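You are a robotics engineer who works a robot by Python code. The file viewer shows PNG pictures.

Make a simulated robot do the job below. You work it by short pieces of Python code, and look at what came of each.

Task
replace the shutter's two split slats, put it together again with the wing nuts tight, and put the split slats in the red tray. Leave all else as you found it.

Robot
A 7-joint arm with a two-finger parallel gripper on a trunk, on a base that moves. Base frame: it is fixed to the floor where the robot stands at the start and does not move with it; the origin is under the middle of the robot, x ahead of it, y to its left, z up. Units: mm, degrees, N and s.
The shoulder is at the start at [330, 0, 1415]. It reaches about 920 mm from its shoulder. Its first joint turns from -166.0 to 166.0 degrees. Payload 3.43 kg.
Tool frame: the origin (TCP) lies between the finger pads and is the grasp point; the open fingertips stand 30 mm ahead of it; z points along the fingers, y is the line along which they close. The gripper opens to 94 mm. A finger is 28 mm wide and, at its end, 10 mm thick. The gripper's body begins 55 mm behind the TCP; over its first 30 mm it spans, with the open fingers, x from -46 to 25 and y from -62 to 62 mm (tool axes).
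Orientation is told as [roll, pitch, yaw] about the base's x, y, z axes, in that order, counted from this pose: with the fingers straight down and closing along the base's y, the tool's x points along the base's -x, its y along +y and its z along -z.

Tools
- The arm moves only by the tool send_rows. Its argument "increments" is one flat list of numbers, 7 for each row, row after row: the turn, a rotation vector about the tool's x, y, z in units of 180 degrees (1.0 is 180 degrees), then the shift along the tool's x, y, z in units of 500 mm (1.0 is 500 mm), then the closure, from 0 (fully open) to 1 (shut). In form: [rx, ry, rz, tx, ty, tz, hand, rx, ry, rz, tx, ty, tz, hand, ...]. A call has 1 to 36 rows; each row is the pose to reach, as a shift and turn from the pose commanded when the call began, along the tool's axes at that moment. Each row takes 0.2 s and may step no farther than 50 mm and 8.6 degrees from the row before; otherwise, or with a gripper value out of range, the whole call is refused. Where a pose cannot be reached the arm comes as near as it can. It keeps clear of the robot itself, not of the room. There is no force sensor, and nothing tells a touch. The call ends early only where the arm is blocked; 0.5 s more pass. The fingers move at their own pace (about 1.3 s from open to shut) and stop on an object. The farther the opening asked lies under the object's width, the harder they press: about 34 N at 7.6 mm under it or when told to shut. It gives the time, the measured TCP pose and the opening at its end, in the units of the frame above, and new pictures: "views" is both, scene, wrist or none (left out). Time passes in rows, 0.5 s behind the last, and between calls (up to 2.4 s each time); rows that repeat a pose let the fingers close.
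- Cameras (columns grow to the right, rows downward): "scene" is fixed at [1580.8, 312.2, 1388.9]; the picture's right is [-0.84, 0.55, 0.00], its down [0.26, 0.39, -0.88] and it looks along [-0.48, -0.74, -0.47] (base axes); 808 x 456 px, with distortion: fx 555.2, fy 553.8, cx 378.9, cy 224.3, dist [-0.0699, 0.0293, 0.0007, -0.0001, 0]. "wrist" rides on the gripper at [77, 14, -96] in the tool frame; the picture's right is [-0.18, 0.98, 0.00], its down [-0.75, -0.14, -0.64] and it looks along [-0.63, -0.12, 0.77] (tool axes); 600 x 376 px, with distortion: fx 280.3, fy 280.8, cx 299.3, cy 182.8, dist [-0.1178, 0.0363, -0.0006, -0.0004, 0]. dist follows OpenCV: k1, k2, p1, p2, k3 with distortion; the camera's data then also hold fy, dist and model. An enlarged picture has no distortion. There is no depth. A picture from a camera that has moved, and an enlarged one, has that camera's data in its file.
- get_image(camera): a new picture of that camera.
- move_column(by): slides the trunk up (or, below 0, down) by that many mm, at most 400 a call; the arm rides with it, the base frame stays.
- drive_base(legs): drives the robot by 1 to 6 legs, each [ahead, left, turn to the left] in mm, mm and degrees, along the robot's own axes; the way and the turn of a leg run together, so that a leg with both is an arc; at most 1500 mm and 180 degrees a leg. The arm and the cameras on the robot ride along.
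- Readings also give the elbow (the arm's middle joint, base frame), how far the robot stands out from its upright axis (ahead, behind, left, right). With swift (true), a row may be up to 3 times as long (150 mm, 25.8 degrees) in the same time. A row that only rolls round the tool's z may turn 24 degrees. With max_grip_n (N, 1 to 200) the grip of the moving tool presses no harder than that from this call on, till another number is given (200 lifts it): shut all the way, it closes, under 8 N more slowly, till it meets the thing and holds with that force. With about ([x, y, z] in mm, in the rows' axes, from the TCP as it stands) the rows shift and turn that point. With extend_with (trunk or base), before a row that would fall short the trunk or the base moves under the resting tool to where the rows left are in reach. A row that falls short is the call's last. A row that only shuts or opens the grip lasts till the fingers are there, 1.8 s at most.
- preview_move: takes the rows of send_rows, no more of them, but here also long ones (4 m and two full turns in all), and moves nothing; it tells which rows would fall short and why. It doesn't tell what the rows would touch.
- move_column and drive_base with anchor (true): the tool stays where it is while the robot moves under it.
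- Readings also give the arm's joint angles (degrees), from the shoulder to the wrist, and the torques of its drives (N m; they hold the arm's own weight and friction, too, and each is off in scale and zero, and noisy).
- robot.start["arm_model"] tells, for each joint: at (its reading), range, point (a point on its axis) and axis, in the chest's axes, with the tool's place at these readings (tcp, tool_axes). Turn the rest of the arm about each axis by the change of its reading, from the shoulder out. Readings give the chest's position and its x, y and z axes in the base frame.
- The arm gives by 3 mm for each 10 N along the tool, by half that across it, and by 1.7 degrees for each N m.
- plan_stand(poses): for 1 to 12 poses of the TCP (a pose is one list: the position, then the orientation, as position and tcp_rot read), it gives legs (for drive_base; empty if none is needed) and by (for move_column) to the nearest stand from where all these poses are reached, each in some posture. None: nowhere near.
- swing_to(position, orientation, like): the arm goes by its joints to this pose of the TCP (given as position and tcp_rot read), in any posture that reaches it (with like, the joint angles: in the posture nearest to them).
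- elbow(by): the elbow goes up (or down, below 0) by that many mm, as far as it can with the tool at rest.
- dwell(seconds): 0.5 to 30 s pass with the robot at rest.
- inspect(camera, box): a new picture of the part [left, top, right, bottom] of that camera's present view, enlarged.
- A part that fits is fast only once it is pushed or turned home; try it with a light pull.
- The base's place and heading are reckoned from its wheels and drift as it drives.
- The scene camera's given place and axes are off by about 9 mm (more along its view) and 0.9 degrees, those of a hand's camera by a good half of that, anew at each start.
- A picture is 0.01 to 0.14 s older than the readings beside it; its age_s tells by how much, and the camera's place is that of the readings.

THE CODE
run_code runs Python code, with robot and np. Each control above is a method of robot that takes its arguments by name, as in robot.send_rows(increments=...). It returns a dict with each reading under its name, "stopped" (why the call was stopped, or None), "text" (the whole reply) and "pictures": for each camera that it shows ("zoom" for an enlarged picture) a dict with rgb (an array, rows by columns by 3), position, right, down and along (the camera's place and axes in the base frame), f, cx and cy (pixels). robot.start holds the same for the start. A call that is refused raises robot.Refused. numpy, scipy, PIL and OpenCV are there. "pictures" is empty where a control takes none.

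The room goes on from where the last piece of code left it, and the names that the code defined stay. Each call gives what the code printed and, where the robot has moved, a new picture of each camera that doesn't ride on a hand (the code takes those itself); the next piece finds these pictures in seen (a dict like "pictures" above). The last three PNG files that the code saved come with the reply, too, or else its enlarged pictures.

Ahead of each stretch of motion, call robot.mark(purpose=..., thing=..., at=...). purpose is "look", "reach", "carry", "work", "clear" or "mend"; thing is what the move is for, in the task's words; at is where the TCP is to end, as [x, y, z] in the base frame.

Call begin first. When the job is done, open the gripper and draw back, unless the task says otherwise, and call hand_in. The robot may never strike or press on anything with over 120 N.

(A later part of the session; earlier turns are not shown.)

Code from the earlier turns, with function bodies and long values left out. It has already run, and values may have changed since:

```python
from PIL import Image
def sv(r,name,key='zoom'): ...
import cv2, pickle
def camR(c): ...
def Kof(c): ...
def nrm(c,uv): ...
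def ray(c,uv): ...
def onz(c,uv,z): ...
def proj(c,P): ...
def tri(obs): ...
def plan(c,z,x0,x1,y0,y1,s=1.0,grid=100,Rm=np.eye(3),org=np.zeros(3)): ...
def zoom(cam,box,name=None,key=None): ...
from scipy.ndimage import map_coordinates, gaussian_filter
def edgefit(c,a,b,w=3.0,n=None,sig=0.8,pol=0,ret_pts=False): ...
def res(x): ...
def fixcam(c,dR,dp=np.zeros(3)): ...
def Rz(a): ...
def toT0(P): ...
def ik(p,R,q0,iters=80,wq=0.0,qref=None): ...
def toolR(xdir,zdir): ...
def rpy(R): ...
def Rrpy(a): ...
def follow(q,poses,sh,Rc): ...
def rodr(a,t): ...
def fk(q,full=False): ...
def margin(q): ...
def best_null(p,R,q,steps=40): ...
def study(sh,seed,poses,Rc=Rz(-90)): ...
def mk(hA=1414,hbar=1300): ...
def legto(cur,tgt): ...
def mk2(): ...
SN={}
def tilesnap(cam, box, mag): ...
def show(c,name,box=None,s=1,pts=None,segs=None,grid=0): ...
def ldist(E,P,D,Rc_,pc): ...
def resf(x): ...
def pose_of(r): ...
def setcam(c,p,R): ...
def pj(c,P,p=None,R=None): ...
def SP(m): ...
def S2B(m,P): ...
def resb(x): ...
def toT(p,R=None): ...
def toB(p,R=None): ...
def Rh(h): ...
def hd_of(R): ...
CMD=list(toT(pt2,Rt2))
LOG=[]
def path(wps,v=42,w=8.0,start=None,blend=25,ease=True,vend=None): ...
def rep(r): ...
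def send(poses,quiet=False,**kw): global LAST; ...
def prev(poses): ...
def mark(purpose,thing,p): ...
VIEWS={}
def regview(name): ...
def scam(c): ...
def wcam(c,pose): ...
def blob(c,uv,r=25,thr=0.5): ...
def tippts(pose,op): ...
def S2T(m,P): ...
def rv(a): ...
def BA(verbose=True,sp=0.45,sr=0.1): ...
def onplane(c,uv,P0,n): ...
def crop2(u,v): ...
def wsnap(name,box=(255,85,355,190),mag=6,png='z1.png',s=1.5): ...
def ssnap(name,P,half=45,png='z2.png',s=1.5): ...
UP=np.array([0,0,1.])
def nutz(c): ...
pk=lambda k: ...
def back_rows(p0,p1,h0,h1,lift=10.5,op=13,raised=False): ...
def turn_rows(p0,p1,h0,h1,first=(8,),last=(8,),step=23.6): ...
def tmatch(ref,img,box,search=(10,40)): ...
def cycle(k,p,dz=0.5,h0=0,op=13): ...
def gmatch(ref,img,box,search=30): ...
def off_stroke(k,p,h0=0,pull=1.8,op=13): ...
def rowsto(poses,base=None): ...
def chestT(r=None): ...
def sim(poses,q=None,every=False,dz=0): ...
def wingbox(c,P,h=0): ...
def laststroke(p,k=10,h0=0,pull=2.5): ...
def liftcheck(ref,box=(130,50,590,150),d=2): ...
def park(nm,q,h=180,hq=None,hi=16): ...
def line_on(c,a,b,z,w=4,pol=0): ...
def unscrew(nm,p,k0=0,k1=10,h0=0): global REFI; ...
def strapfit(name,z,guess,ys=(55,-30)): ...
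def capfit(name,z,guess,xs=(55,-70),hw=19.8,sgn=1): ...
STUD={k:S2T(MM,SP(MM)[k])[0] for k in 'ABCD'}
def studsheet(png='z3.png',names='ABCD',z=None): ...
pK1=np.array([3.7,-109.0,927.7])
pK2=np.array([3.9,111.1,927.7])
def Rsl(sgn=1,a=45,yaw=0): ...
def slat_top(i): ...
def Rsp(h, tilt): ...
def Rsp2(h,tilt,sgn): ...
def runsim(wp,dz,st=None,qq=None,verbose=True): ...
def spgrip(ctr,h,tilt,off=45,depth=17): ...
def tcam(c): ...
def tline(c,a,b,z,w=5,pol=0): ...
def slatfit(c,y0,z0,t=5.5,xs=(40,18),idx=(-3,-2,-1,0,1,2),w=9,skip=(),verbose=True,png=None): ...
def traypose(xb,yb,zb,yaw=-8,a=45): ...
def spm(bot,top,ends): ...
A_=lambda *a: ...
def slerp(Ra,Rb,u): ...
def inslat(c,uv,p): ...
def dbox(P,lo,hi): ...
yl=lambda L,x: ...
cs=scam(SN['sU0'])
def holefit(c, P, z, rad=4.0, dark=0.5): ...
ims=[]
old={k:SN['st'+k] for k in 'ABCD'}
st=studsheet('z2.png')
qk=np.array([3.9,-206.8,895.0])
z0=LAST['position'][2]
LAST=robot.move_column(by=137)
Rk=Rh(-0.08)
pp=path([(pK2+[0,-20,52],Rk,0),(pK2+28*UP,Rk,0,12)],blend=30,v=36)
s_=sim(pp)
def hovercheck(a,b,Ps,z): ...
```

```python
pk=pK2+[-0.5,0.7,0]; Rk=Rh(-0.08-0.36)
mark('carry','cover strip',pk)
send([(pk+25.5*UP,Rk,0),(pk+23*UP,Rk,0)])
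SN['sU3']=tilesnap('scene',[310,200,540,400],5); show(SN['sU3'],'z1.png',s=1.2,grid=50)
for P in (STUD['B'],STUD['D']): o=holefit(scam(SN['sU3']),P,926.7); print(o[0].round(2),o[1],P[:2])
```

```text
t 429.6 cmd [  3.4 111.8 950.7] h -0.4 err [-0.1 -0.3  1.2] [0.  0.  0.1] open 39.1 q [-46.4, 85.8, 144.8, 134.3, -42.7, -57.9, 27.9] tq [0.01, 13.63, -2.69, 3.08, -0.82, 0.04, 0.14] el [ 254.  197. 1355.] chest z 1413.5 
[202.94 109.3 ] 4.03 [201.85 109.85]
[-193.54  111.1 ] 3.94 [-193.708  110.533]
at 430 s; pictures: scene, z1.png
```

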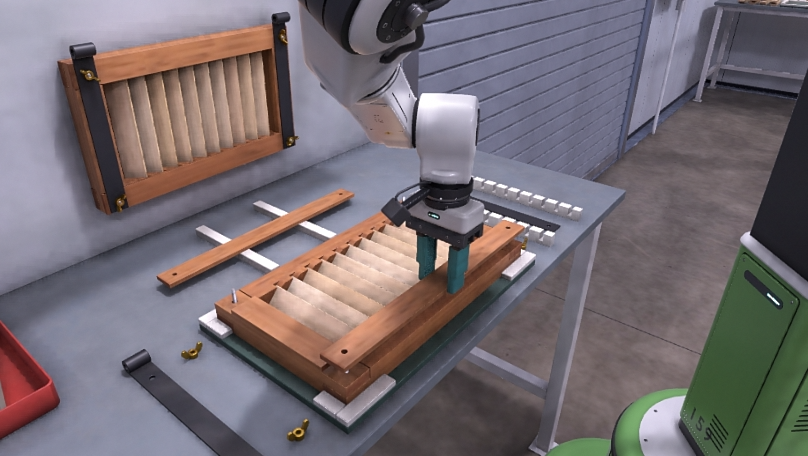

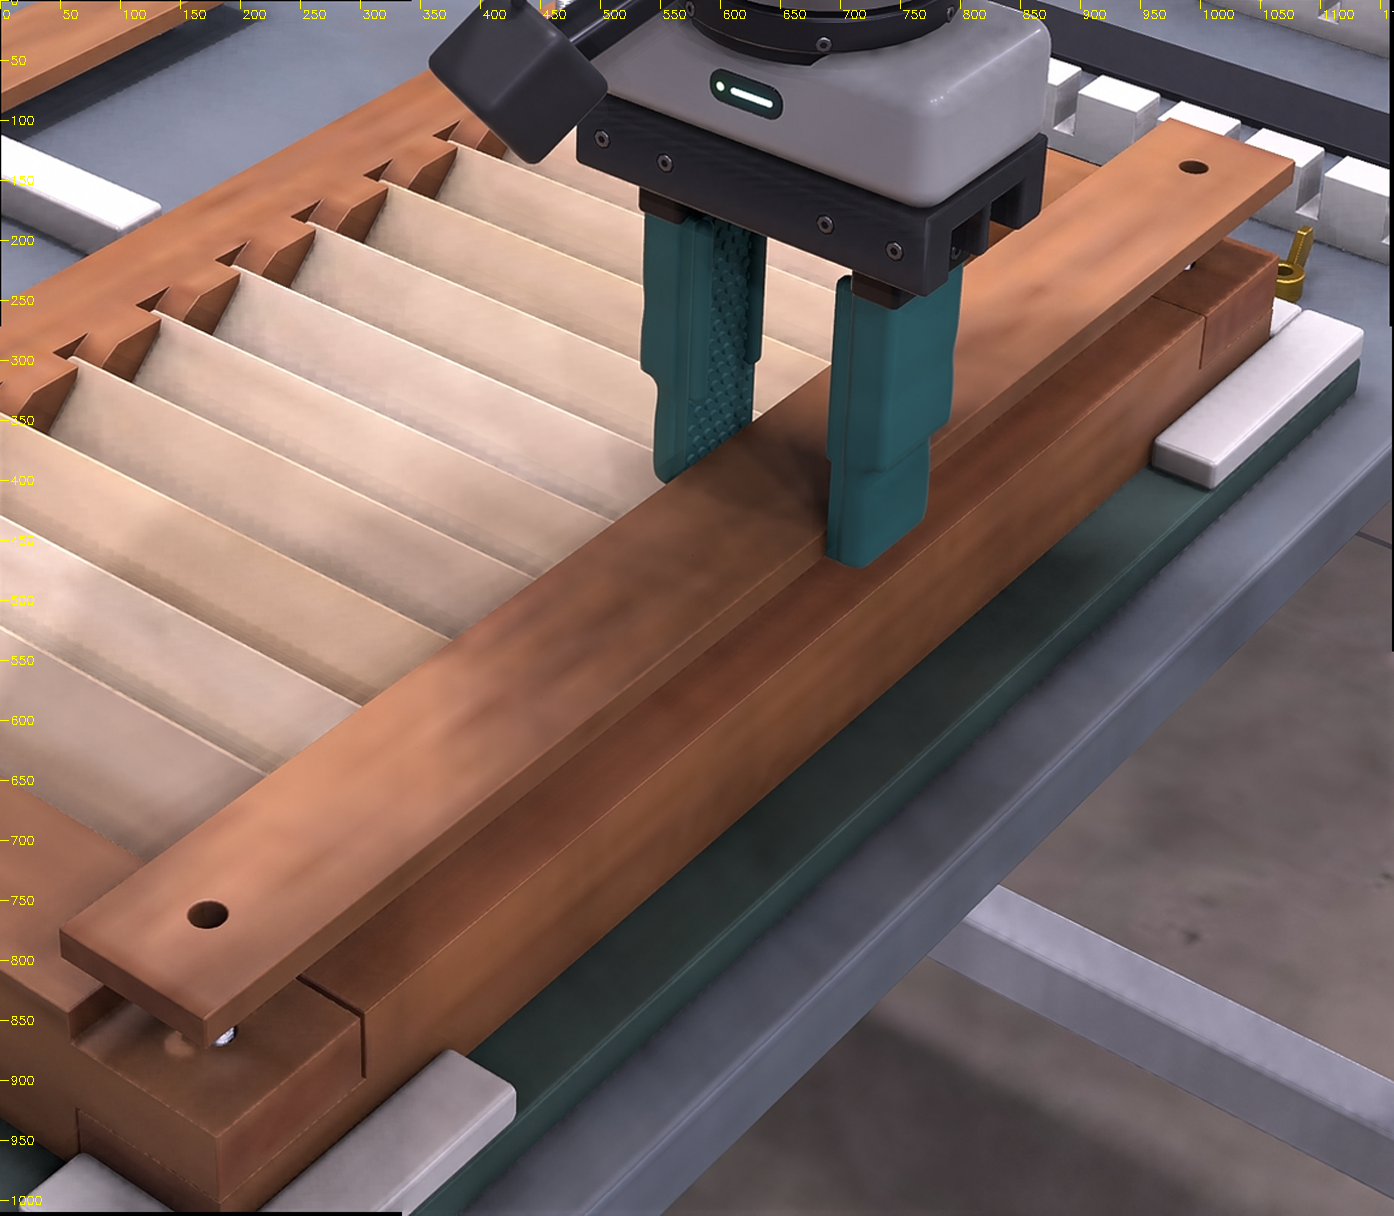

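```python
pk=pK2+[-0.9,0.7,0]; Rk=Rh(-0.32)
mark('carry','cover strip',pk)
send([(pk+d*UP,Rk,0) for d in (21,19,17,14,11)])
SN['sU4']=tilesnap('scene',[310,200,540,400],5); show(SN['sU4'],'z1.png',s=1.2,grid=50)
```

```text
t 430.9 cmd [  3.  111.8 938.7] h -0.3 err [-0.8 -1.1  0.7] [ 0.1  0.1 -0. ] open 39.1 q [-46.2, 84.2, 145.7, 132.7, -41.7, -57.6, 28.0] tq [0.27, 13.19, -3.08, 2.69, -0.72, -0.22, 0.11] el [ 253.  198. 1345.] chest z 1413.5
at 431 s; pictures: scene, z1.png
```

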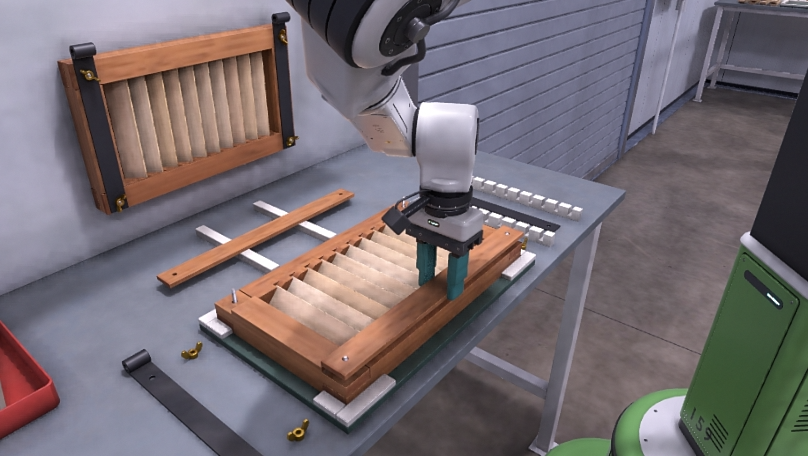

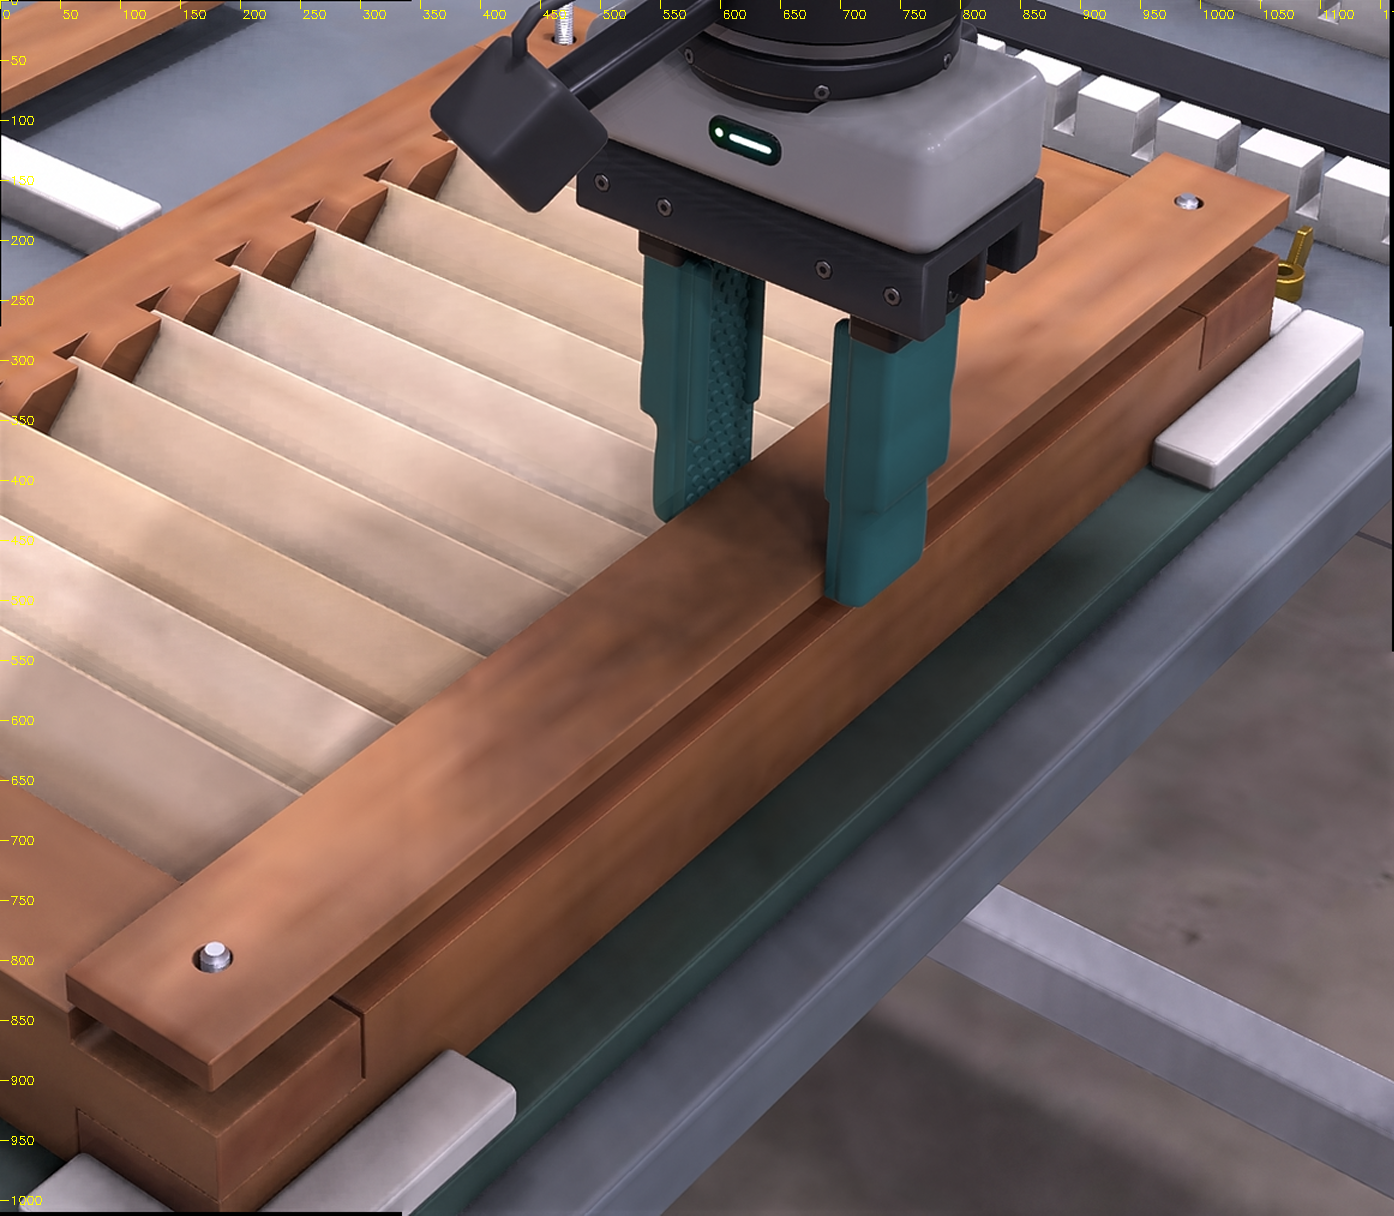

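```python
pk=pK2+[-0.9,1.0,0]; Rk=Rh(-0.26)
mark('carry','cover strip',pk)
send([(pk+d*UP,Rk,0) for d in (8.5,6,3,1,-0.4)])
SN['sU5']=tilesnap('scene',[310,200,540,400],5); show(SN['sU5'],'z1.png',s=1.2,grid=50)
```

```text
t 432.2 cmd [  3.  112.1 927.3] h -0.3 err [-0.2  0.1  1.6] [ 0.   0.  -0.1] open 39.1 q [-46.1, 82.9, 146.5, 131.0, -40.7, -57.1, 28.2] tq [0.66, 13.62, -2.82, 2.73, -0.69, -0.39, 0.04] el [ 250.  197. 1336.] chest z 1413.6
at 432 s; pictures: scene, z1.png
```

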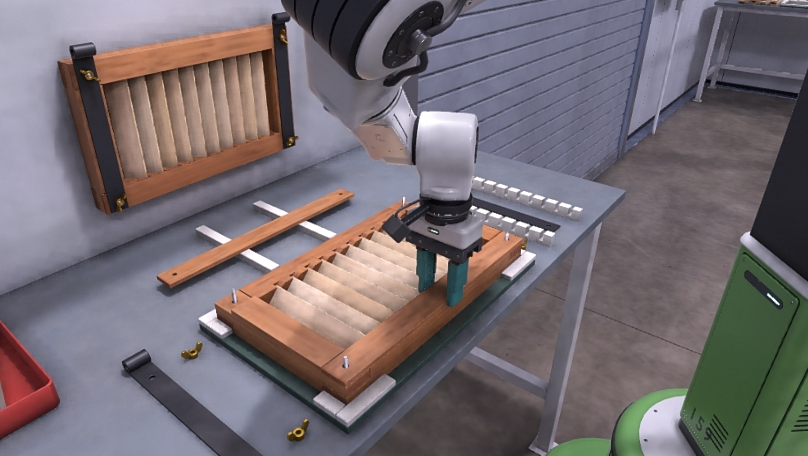

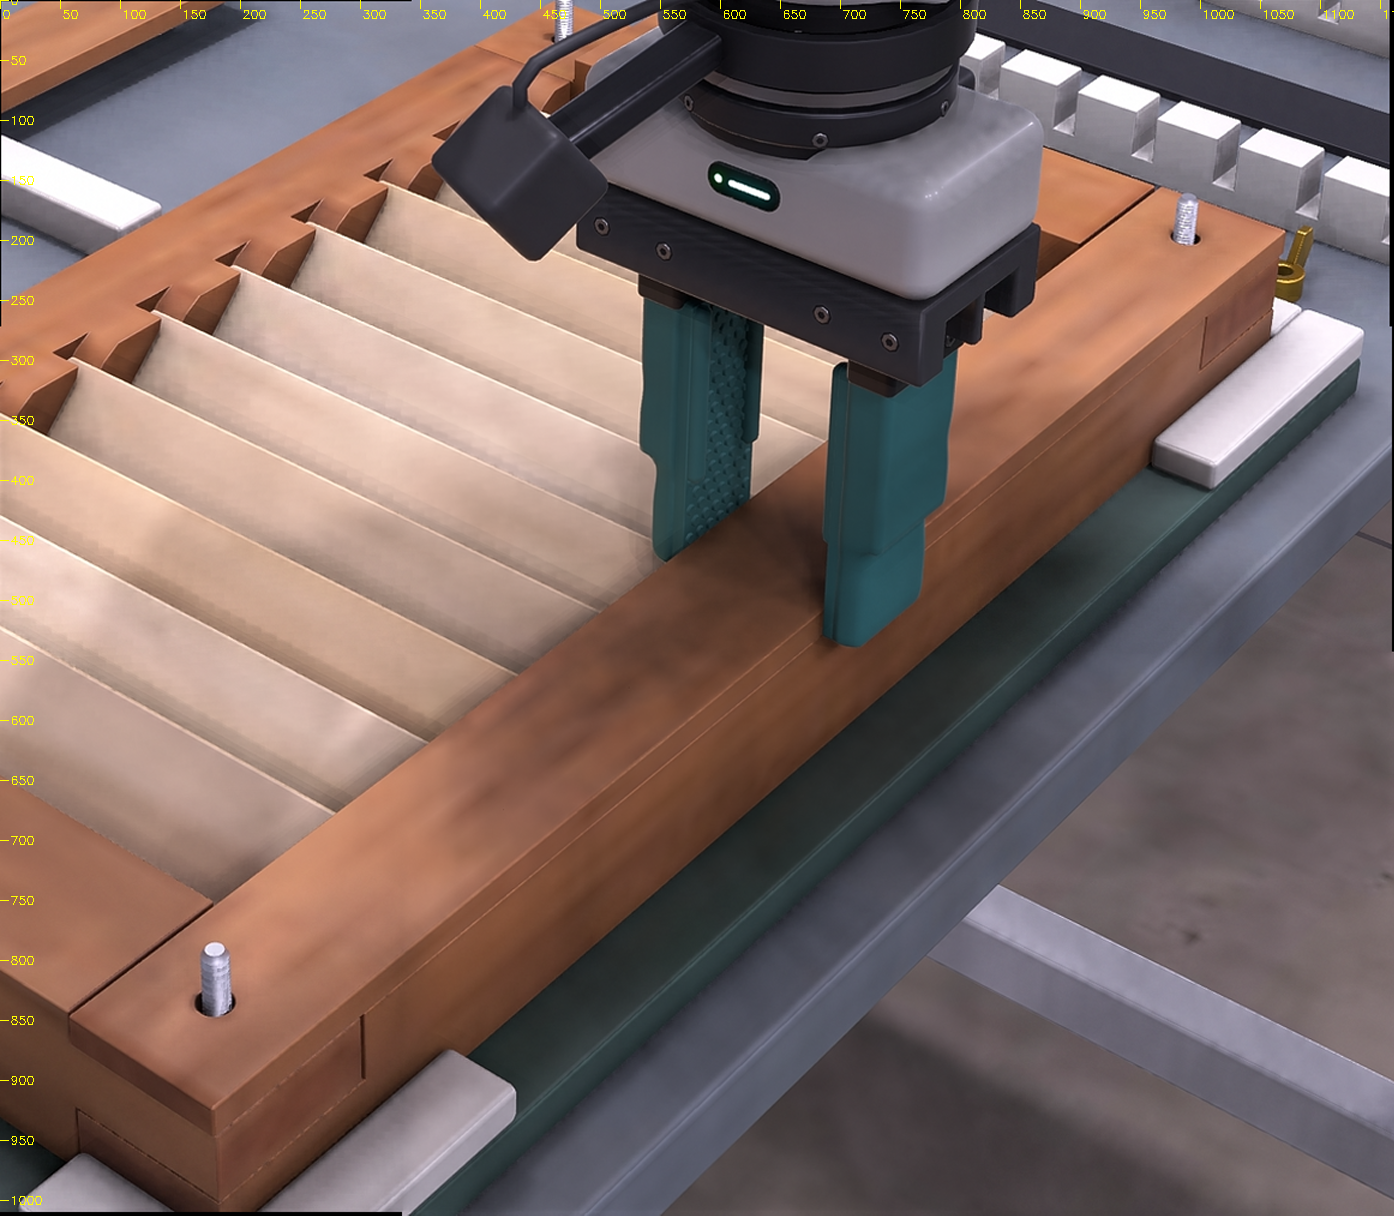

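```python
qk=np.array([3.7,-275,894.7]); Rk2=Rh(-0.25)
mark('clear','cover strip',pk+20*UP)
pp=path([(pk+24*UP,Rk,48,14),([3.7,-255,952],Rk2,48),(qk+30*UP,Rk2,48,16)],start=(pk,Rk,48),blend=22,v=42)
send([(pk,Rk,48)]+pp[:2],quiet=True)
mark('reach','cover strip',qk); send(pp[2:])
c=wsnap('V0',box=(150,0,450,250),mag=4,png='z1.png',s=0.8)
capfit('V0',870.4,(3.7,-275)); print(VIEWS['K5']['cmd'][0]); capfit('K5',870.4,(3.7,-275))
SN['sV0']=tilesnap('scene',[310,200,540,400],4); show(SN['sV0'],'z2.png',s=1.2,grid=50)
```

```text
t 437.0 cmd [   3.7 -275.   924.7] h -0.2 err [-1.6 -1.1 -0.7] [ 0.1 -0.  -0.1] open 47.9 q [-7.3, 75.3, 117.7, 67.1, -86.1, -59.2, 67.8] tq [1.16, 20.15, -6.25, -1.76, -0.74, 0.04, 0.06] el [ 134.  -25. 1299.] chest z 1411.5 
[[57.69, -295.95, 870.4], [-27.56, -295.94, 870.4]] 179.99 0.09
[[58.41, -255.75, 870.4], [-66.22, -255.66, 870.4]] 179.96 0.22
centre -275.82665770064546 width 40.236159994458774 heading -0.026089997956848122
[   3.7 -275.   924. ]
[[58.56, -296.0, 870.4], [-27.49, -295.68, 870.4]] 179.79 0.13
[[58.12, -256.03, 870.4], [-66.25, -255.49, 870.4]] 179.75 0.23
centre -275.79536493455043 width 40.004285785722885 heading -0.231898744414462
at 437 s; pictures: scene, z1.png, z2.png
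```

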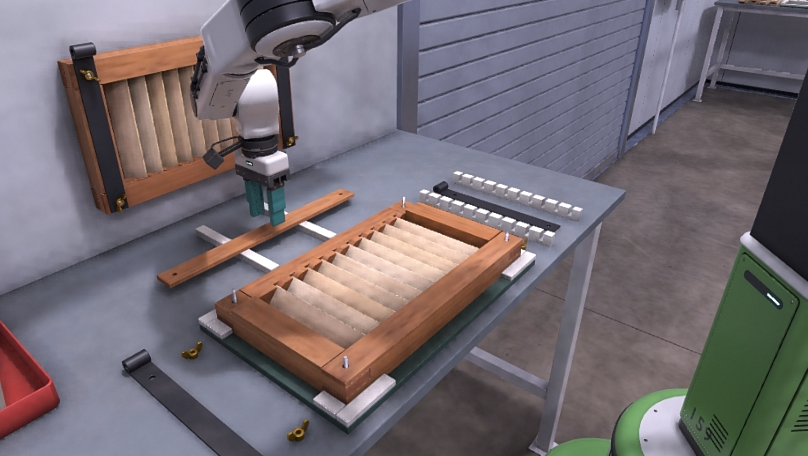

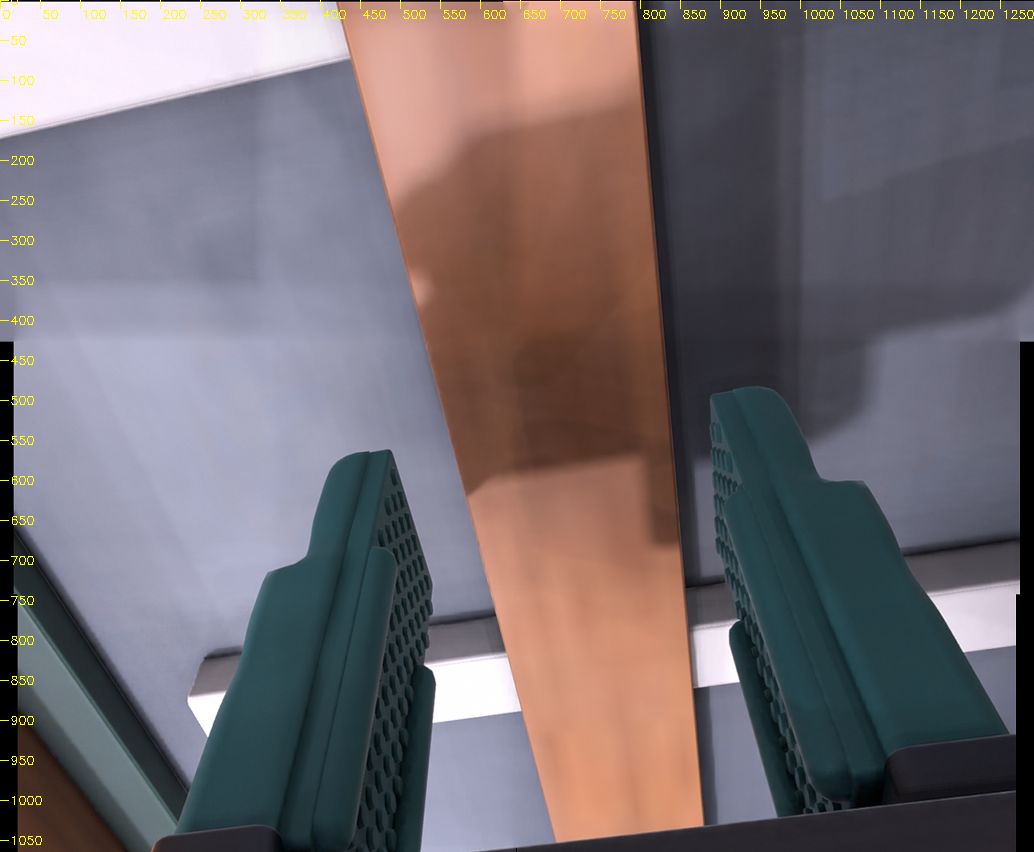

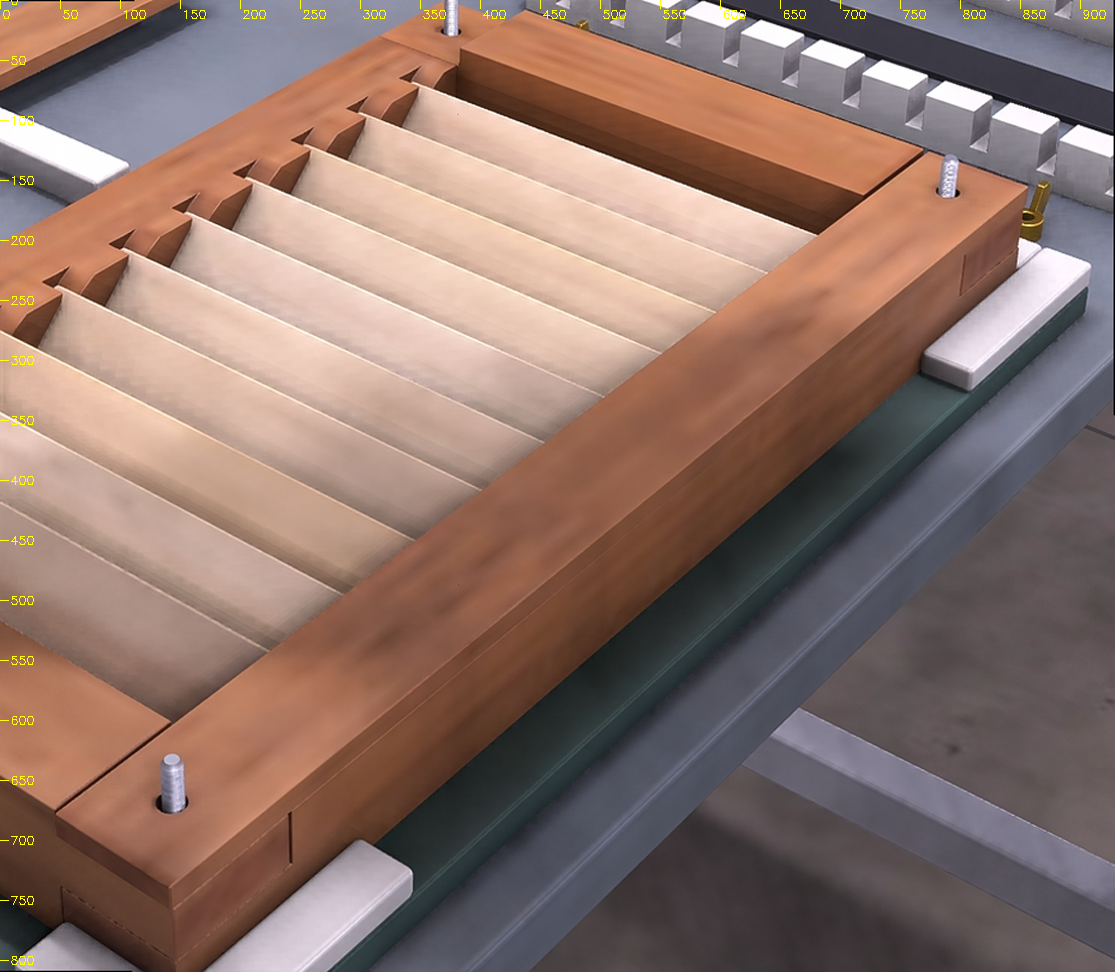

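```python
qk=np.array([3.7,-275.7,895.0]); Rk2=Rh(-0.05)
mark('reach','cover strip',qk)
send([(qk+22*UP,Rk2,48),(qk+11*UP,Rk2,48),(qk+3*UP,Rk2,48),(qk,Rk2,47),(qk,Rk2,0)])
assert 37<LAST['opening']<41
Rk=Rh(-0.25)
mark('carry','cover strip',pK1)
pp=path([(qk+[0,0,25],Rk2,0,12),([3.7,-235,970],Rk,0),(pK1+[0,-12,43],Rk,0),(pK1+28*UP,Rk,0,10)],blend=20,v=32)
send(pp)
SN['sV2']=tilesnap('scene',[200,170,430,320],5); show(SN['sV2'],'z1.png',s=1.2,grid=50)
hovercheck('sV2','sK3',[STUD['A'],STUD['C']],931.7)
```

```text
t 438.7 cmd [   3.7 -275.7  895. ] h -0.1 err [-0.4 -2.6  1.3] [0.2 0.1 0.2] open 39.0 q [-5.4, 72.0, 118.4, 61.4, -86.4, -57.2, 70.2] tq [0.06, 19.8, -6.3, -1.68, -0.74, 0.07, -0.02] el [ 122.  -28. 1285.] chest z 1413.8 
t 441.4 cmd [   3.7 -109.   955.7] h -0.2 err [ 0.3 -0.6  0.5] [ 0.1 -0.  -0.1] open 39.0 q [-24.9, 84.0, 127.1, 104.7, -72.3, -56.3, 45.1] tq [0.29, 17.12, -6.39, -0.19, -0.96, -0.13, 0.14] el [ 215.   55. 1351.] chest z 1414.2 
now [ 202.23 -111.6 ] 3.93 ref [ 201.96 -110.23] 3.95 diff [ 0.27 -1.37] stud [ 201.472 -109.515]
now [-193.05 -108.19] 3.9 ref [-193.75 -109.64] 3.87 diff [0.7  1.45] stud [-194.087 -108.832]
at 441 s; pictures: scene, z1.png, z2.png
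```

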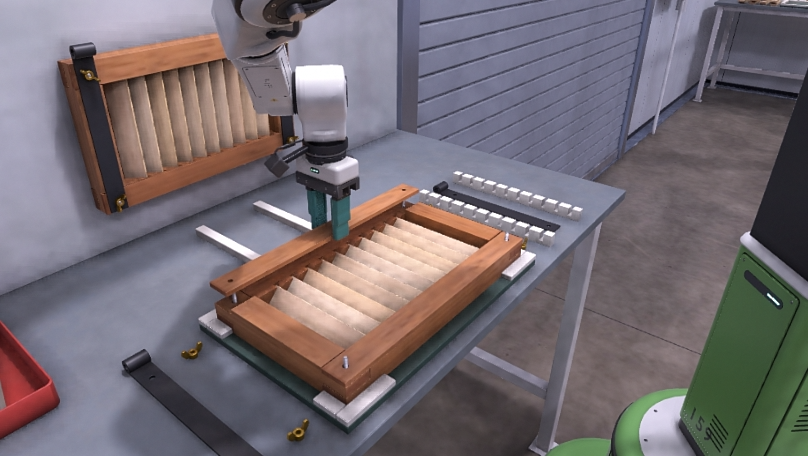

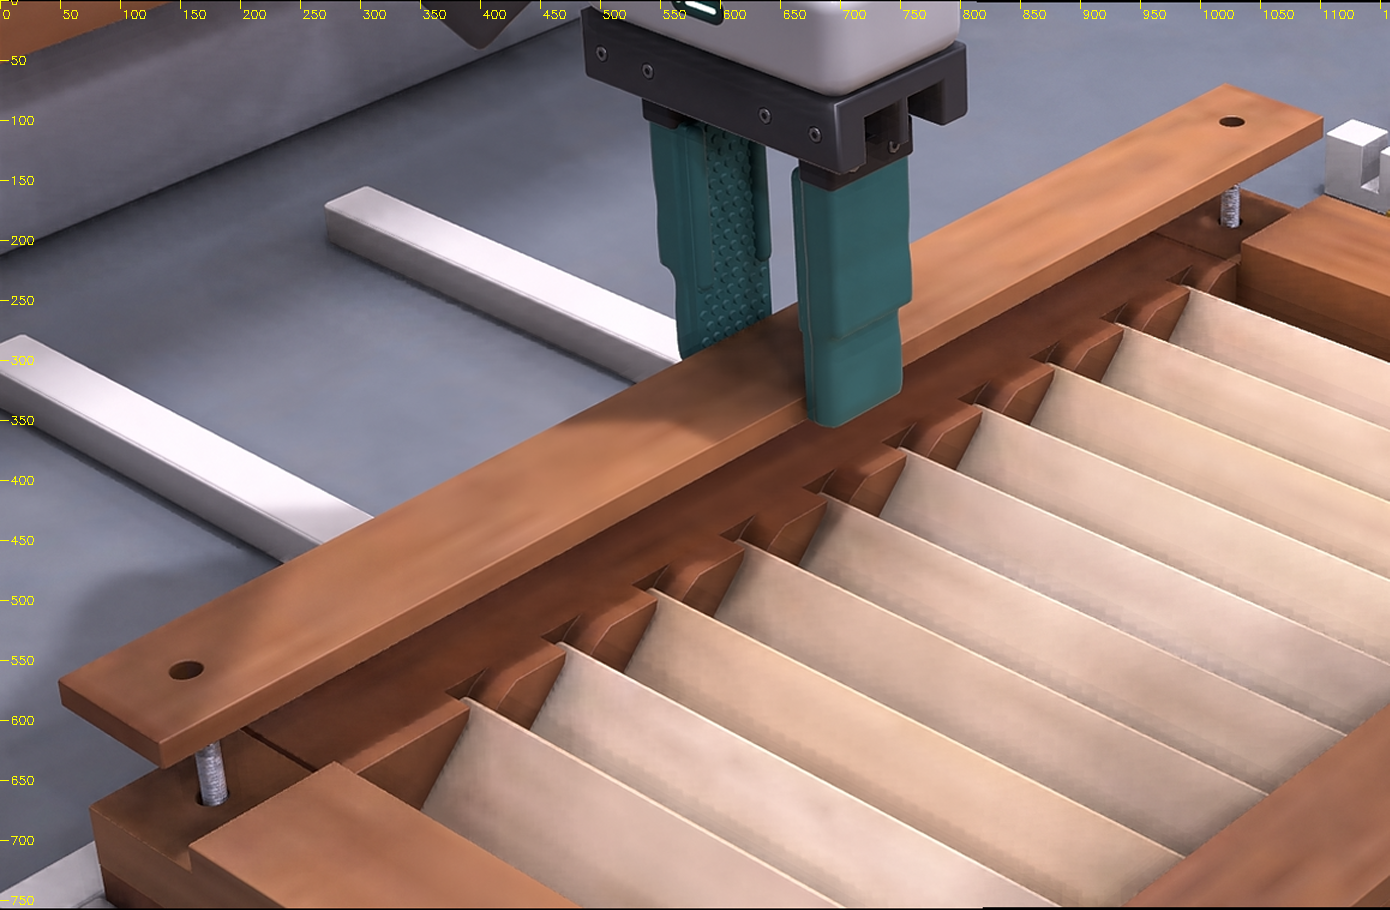

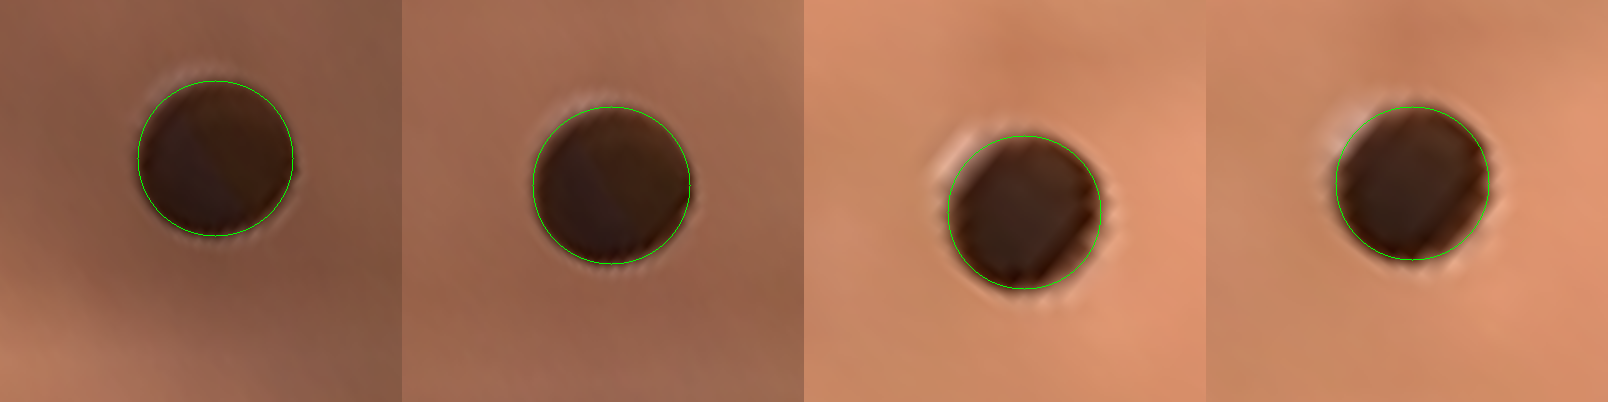

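```python
pk=pK1+[-0.8,0.1,0]; Rk=Rh(-0.25+0.34)
mark('carry','cover strip',pk)
send([(pk+25.5*UP,Rk,0),(pk+23*UP,Rk,0)])
SN['sV3']=tilesnap('scene',[200,170,430,320],5)
dd=[]
for P in (STUD['A'],STUD['C']): o=holefit(scam(SN['sV3']),P,926.7); dd.append(o[0]-P[:2]); print(o[0].round(2),o[1],P[:2])
if np.abs(dd).max()<1.3:
    send([(pk+d*UP,Rk,0) for d in (21,19,17,14,11)])
SN['sV4']=tilesnap('scene',[200,170,430,320],5); show(SN['sV4'],'z1.png',s=1.2,grid=50)
```

```text
t 442.1 cmd [   2.9 -108.9  950.7] h 0.1 err [-1.1 -0.4  0.9] [-0.1 -0.   0.1] open 39.0 q [-24.7, 83.3, 127.3, 104.1, -71.9, -56.3, 44.6] tq [0.02, 16.49, -6.36, 0.82, -0.76, 0.0, 0.03] el [ 211.   57. 1349.] chest z 1414.2 
[ 200.89 -110.32] 3.91 [ 201.472 -109.515]
[-194.76 -110.55] 3.9 [-194.087 -108.832]
at 442 s; pictures: scene, z1.png
```

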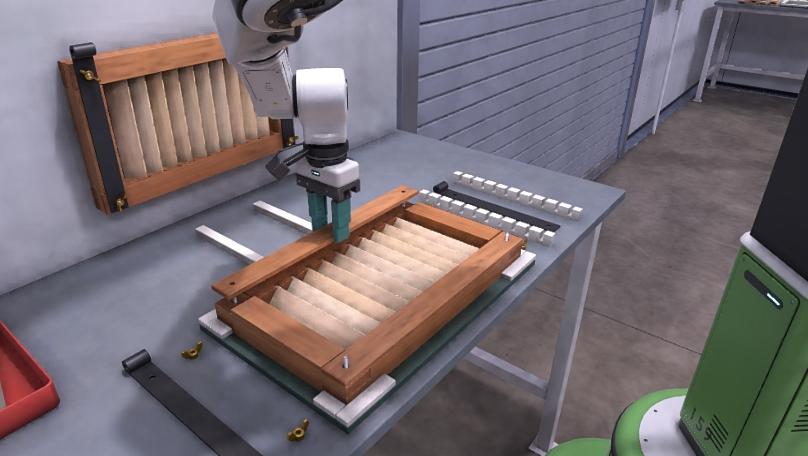

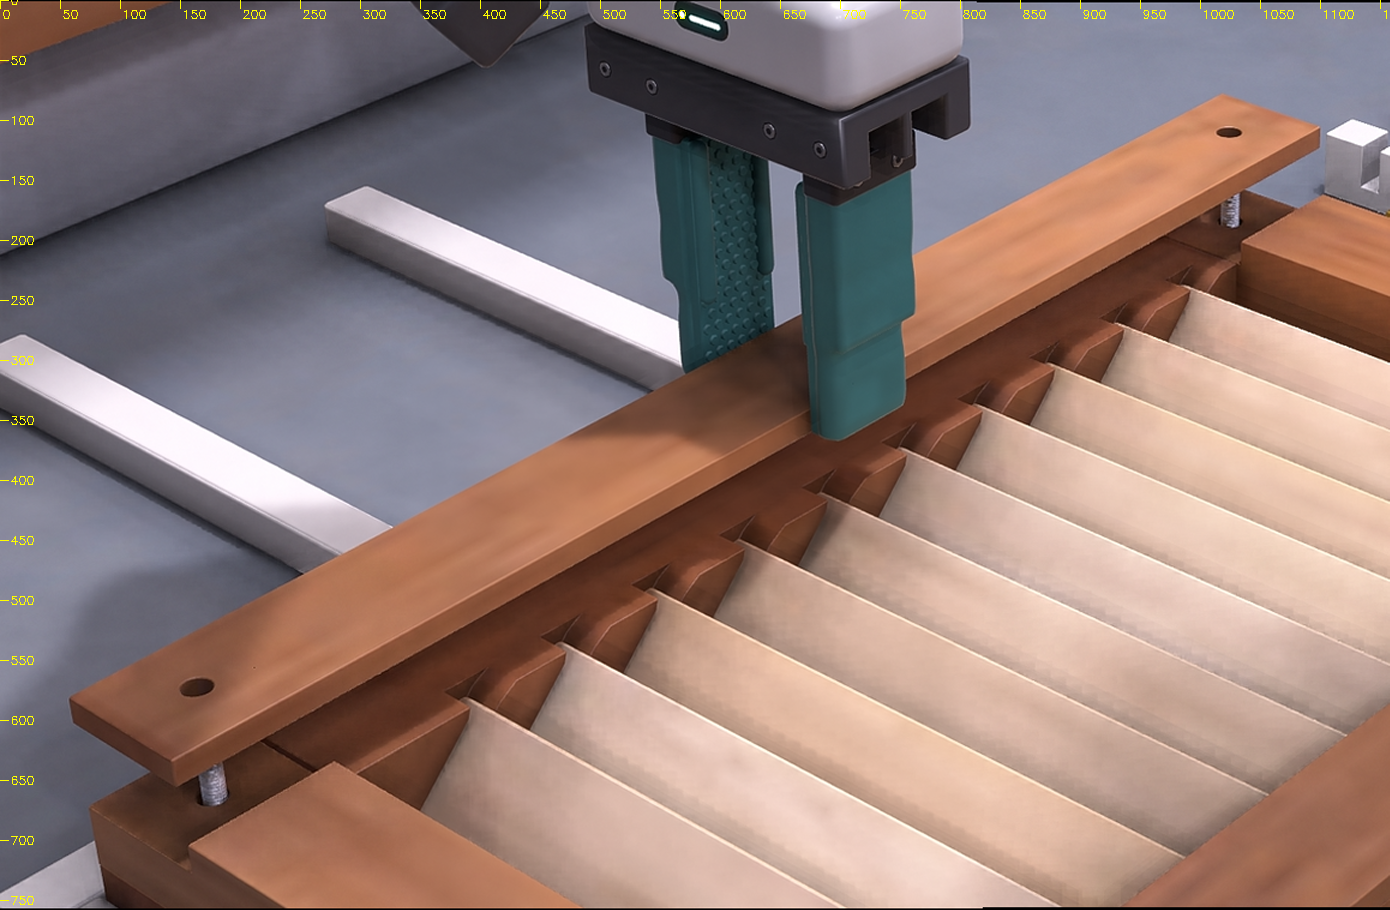

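```python
pk=pK1+[-0.8,0.6,0]; Rk=Rh(-0.03)
mark('carry','cover strip',pk)
send([(pk+d*UP,Rk,0) for d in (21.5,19.5,17,14,11)])
SN['sV4']=tilesnap('scene',[200,170,430,320],5); show(SN['sV4'],'z1.png',s=1.2,grid=50)
```

```text
t 443.4 cmd [   2.9 -108.4  938.7] h -0.0 err [-0.7 -0.3  0.6] [ 0.   0.1 -0. ] open 39.0 q [-24.5, 82.0, 128.0, 102.8, -70.9, -55.7, 44.9] tq [0.55, 16.99, -6.39, 0.41, -0.81, 0.06, -0.09] el [ 213.   56. 1342.] chest z 1414.2
at 443 s; pictures: scene, z1.png
```

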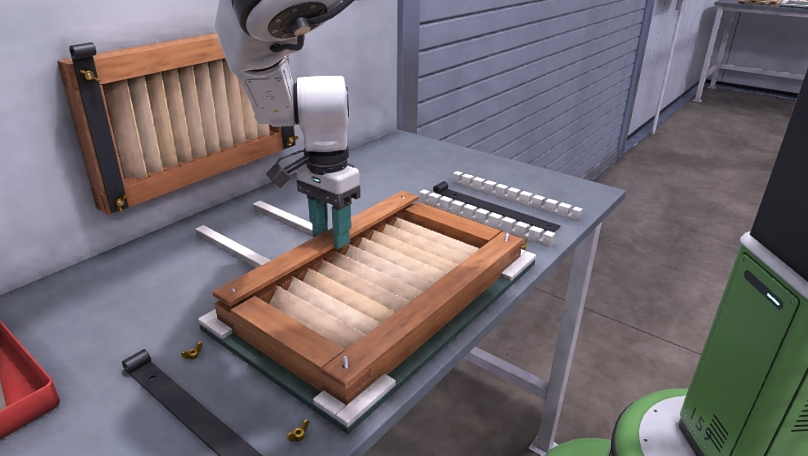

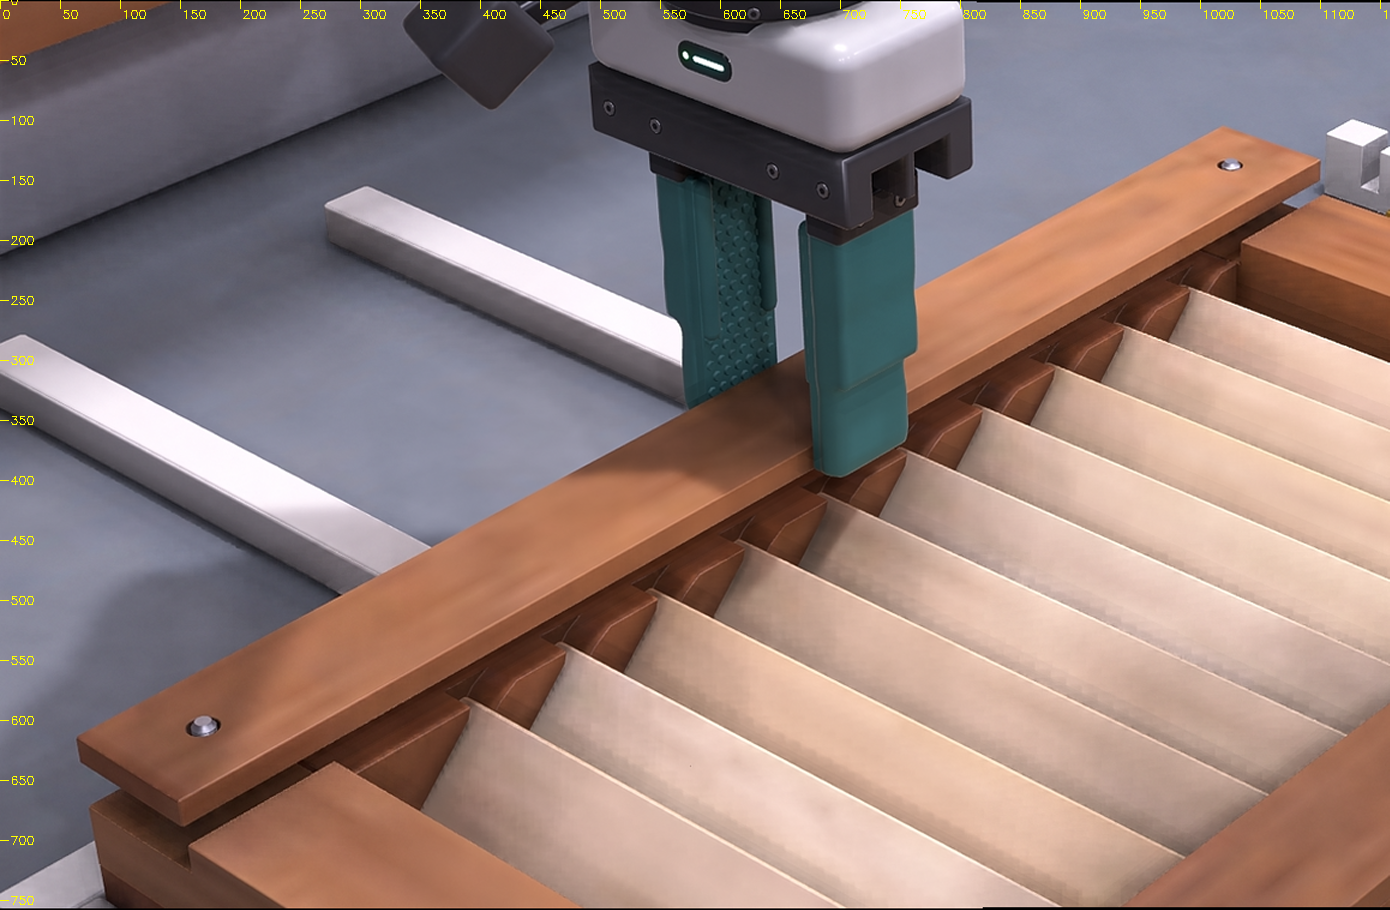

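```python
pk=pK1+[-0.8,0.3,0]
mark('carry','cover strip',pk)
send([(pk+d*UP,Rk,0) for d in (8.5,6,3,1,-0.6)])
SN['sV5']=tilesnap('scene',[200,170,430,320],5); show(SN['sV5'],'z1.png',s=1.2,grid=50)
for L in LOG:
    if abs(L[0][1]+43)<1.5 and L[3]['clock']<330: print(L[0].round(1),round(hd_of(L[1]),2),L[2],L[3]['clock'],L[3]['opening'],L[3]['joint angles'],L[3]['chest position'][2])
print({k:VIEWS[k]['cmd'][0].round(1).tolist() for k in ('S0','S1','S2','S3','S4','T0','T1','T2','T3','T4') if k in VIEWS})
show(SN['sT2'],'z2.png',s=1.4,grid=50); show(SN['T4'],'z3.png',s=0.7,grid=100)
```

```text
t 444.6 cmd [   2.9 -108.7  927.1] h -0.0 err [-0.4 -0.4  5.7] [ 0.1 -0.5  0.1] open 39.0 q [-23.9, 81.2, 128.3, 101.7, -70.2, -55.9, 44.6] tq [-0.73, 14.22, -4.33, -1.33, -0.18, 0.31, 0.19] el [ 210.   54. 1334.] chest z 1414.5 
[-194.4  -43.   945.6] 89.8 37.0 166.5 37.3 [-11.7, 61.6, 117.6, 116.9, -52.3, -81.6, -73.0] 1415.3
[-194.9  -43.   933.4] 89.9 0 168.1 32.1 [-11.7, 60.7, 118.5, 115.7, -51.0, -80.7, -72.8] 1415.3
[-194.9  -43.   955.4] 89.9 0 169.6 32.0 [-11.7, 61.7, 116.5, 118.2, -52.6, -83.0, -73.6] 1415.2
[-378.5  -43.   879. ] 89.9 0.0 172.9 32.0 [21.7, 46.6, 103.1, 92.8, -45.6, -82.5, -80.7] 1415.3
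[-378.5  -43.   911. ] 89.9 40 174.4 39.7 [21.2, 48.2, 101.2, 97.5, -47.1, -86.8, -82.2] 1415.3
[201.  -43.  945.4] 89.9 37.0 318.4 37.5 [-65.5, 54.3, 98.0, 94.9, -53.7, -86.5, 8.9] 1414.5
[202.2 -43.  933.3] 90.0 0 319.8 31.4 [-65.5, 53.6, 98.4, 93.4, -53.0, -85.4, 9.7] 1414.6
[202.2 -43.  955.3] 90.0 0 321.4 31.4 [-65.6, 55.4, 97.6, 96.0, -54.8, -87.2, 8.3] 1414.4
[345. -43. 879.] 90.0 0.0 324.2 31.4 [-54.7, 54.6, 88.4, 57.3, -58.4, -72.9, 35.0] 1414.3
[345. -43. 911.] 90.0 40 325.9 39.9 [-56.9, 57.3, 89.7, 62.9, -60.0, -76.0, 32.2] 1414.6
{'S0': [-194.4, -43.0, 945.6], 'S1': [-194.9, -43.0, 933.4], 'S2': [-194.9, -43.0, 955.4], 'S3': [-378.5, -43.0, 879.0], 'S4': [-378.5, -43.0, 911.0], 'T0': [201.0, -43.0, 945.4], 'T1': [202.2, -43.0, 933.3], 'T2': [202.2, -43.0, 955.3], 'T3': [345.0, -43.0, 879.0], 'T4': [345.0, -43.0, 911.0]}
at 445 s; pictures: scene, z1.png, z2.png, z3.png
```

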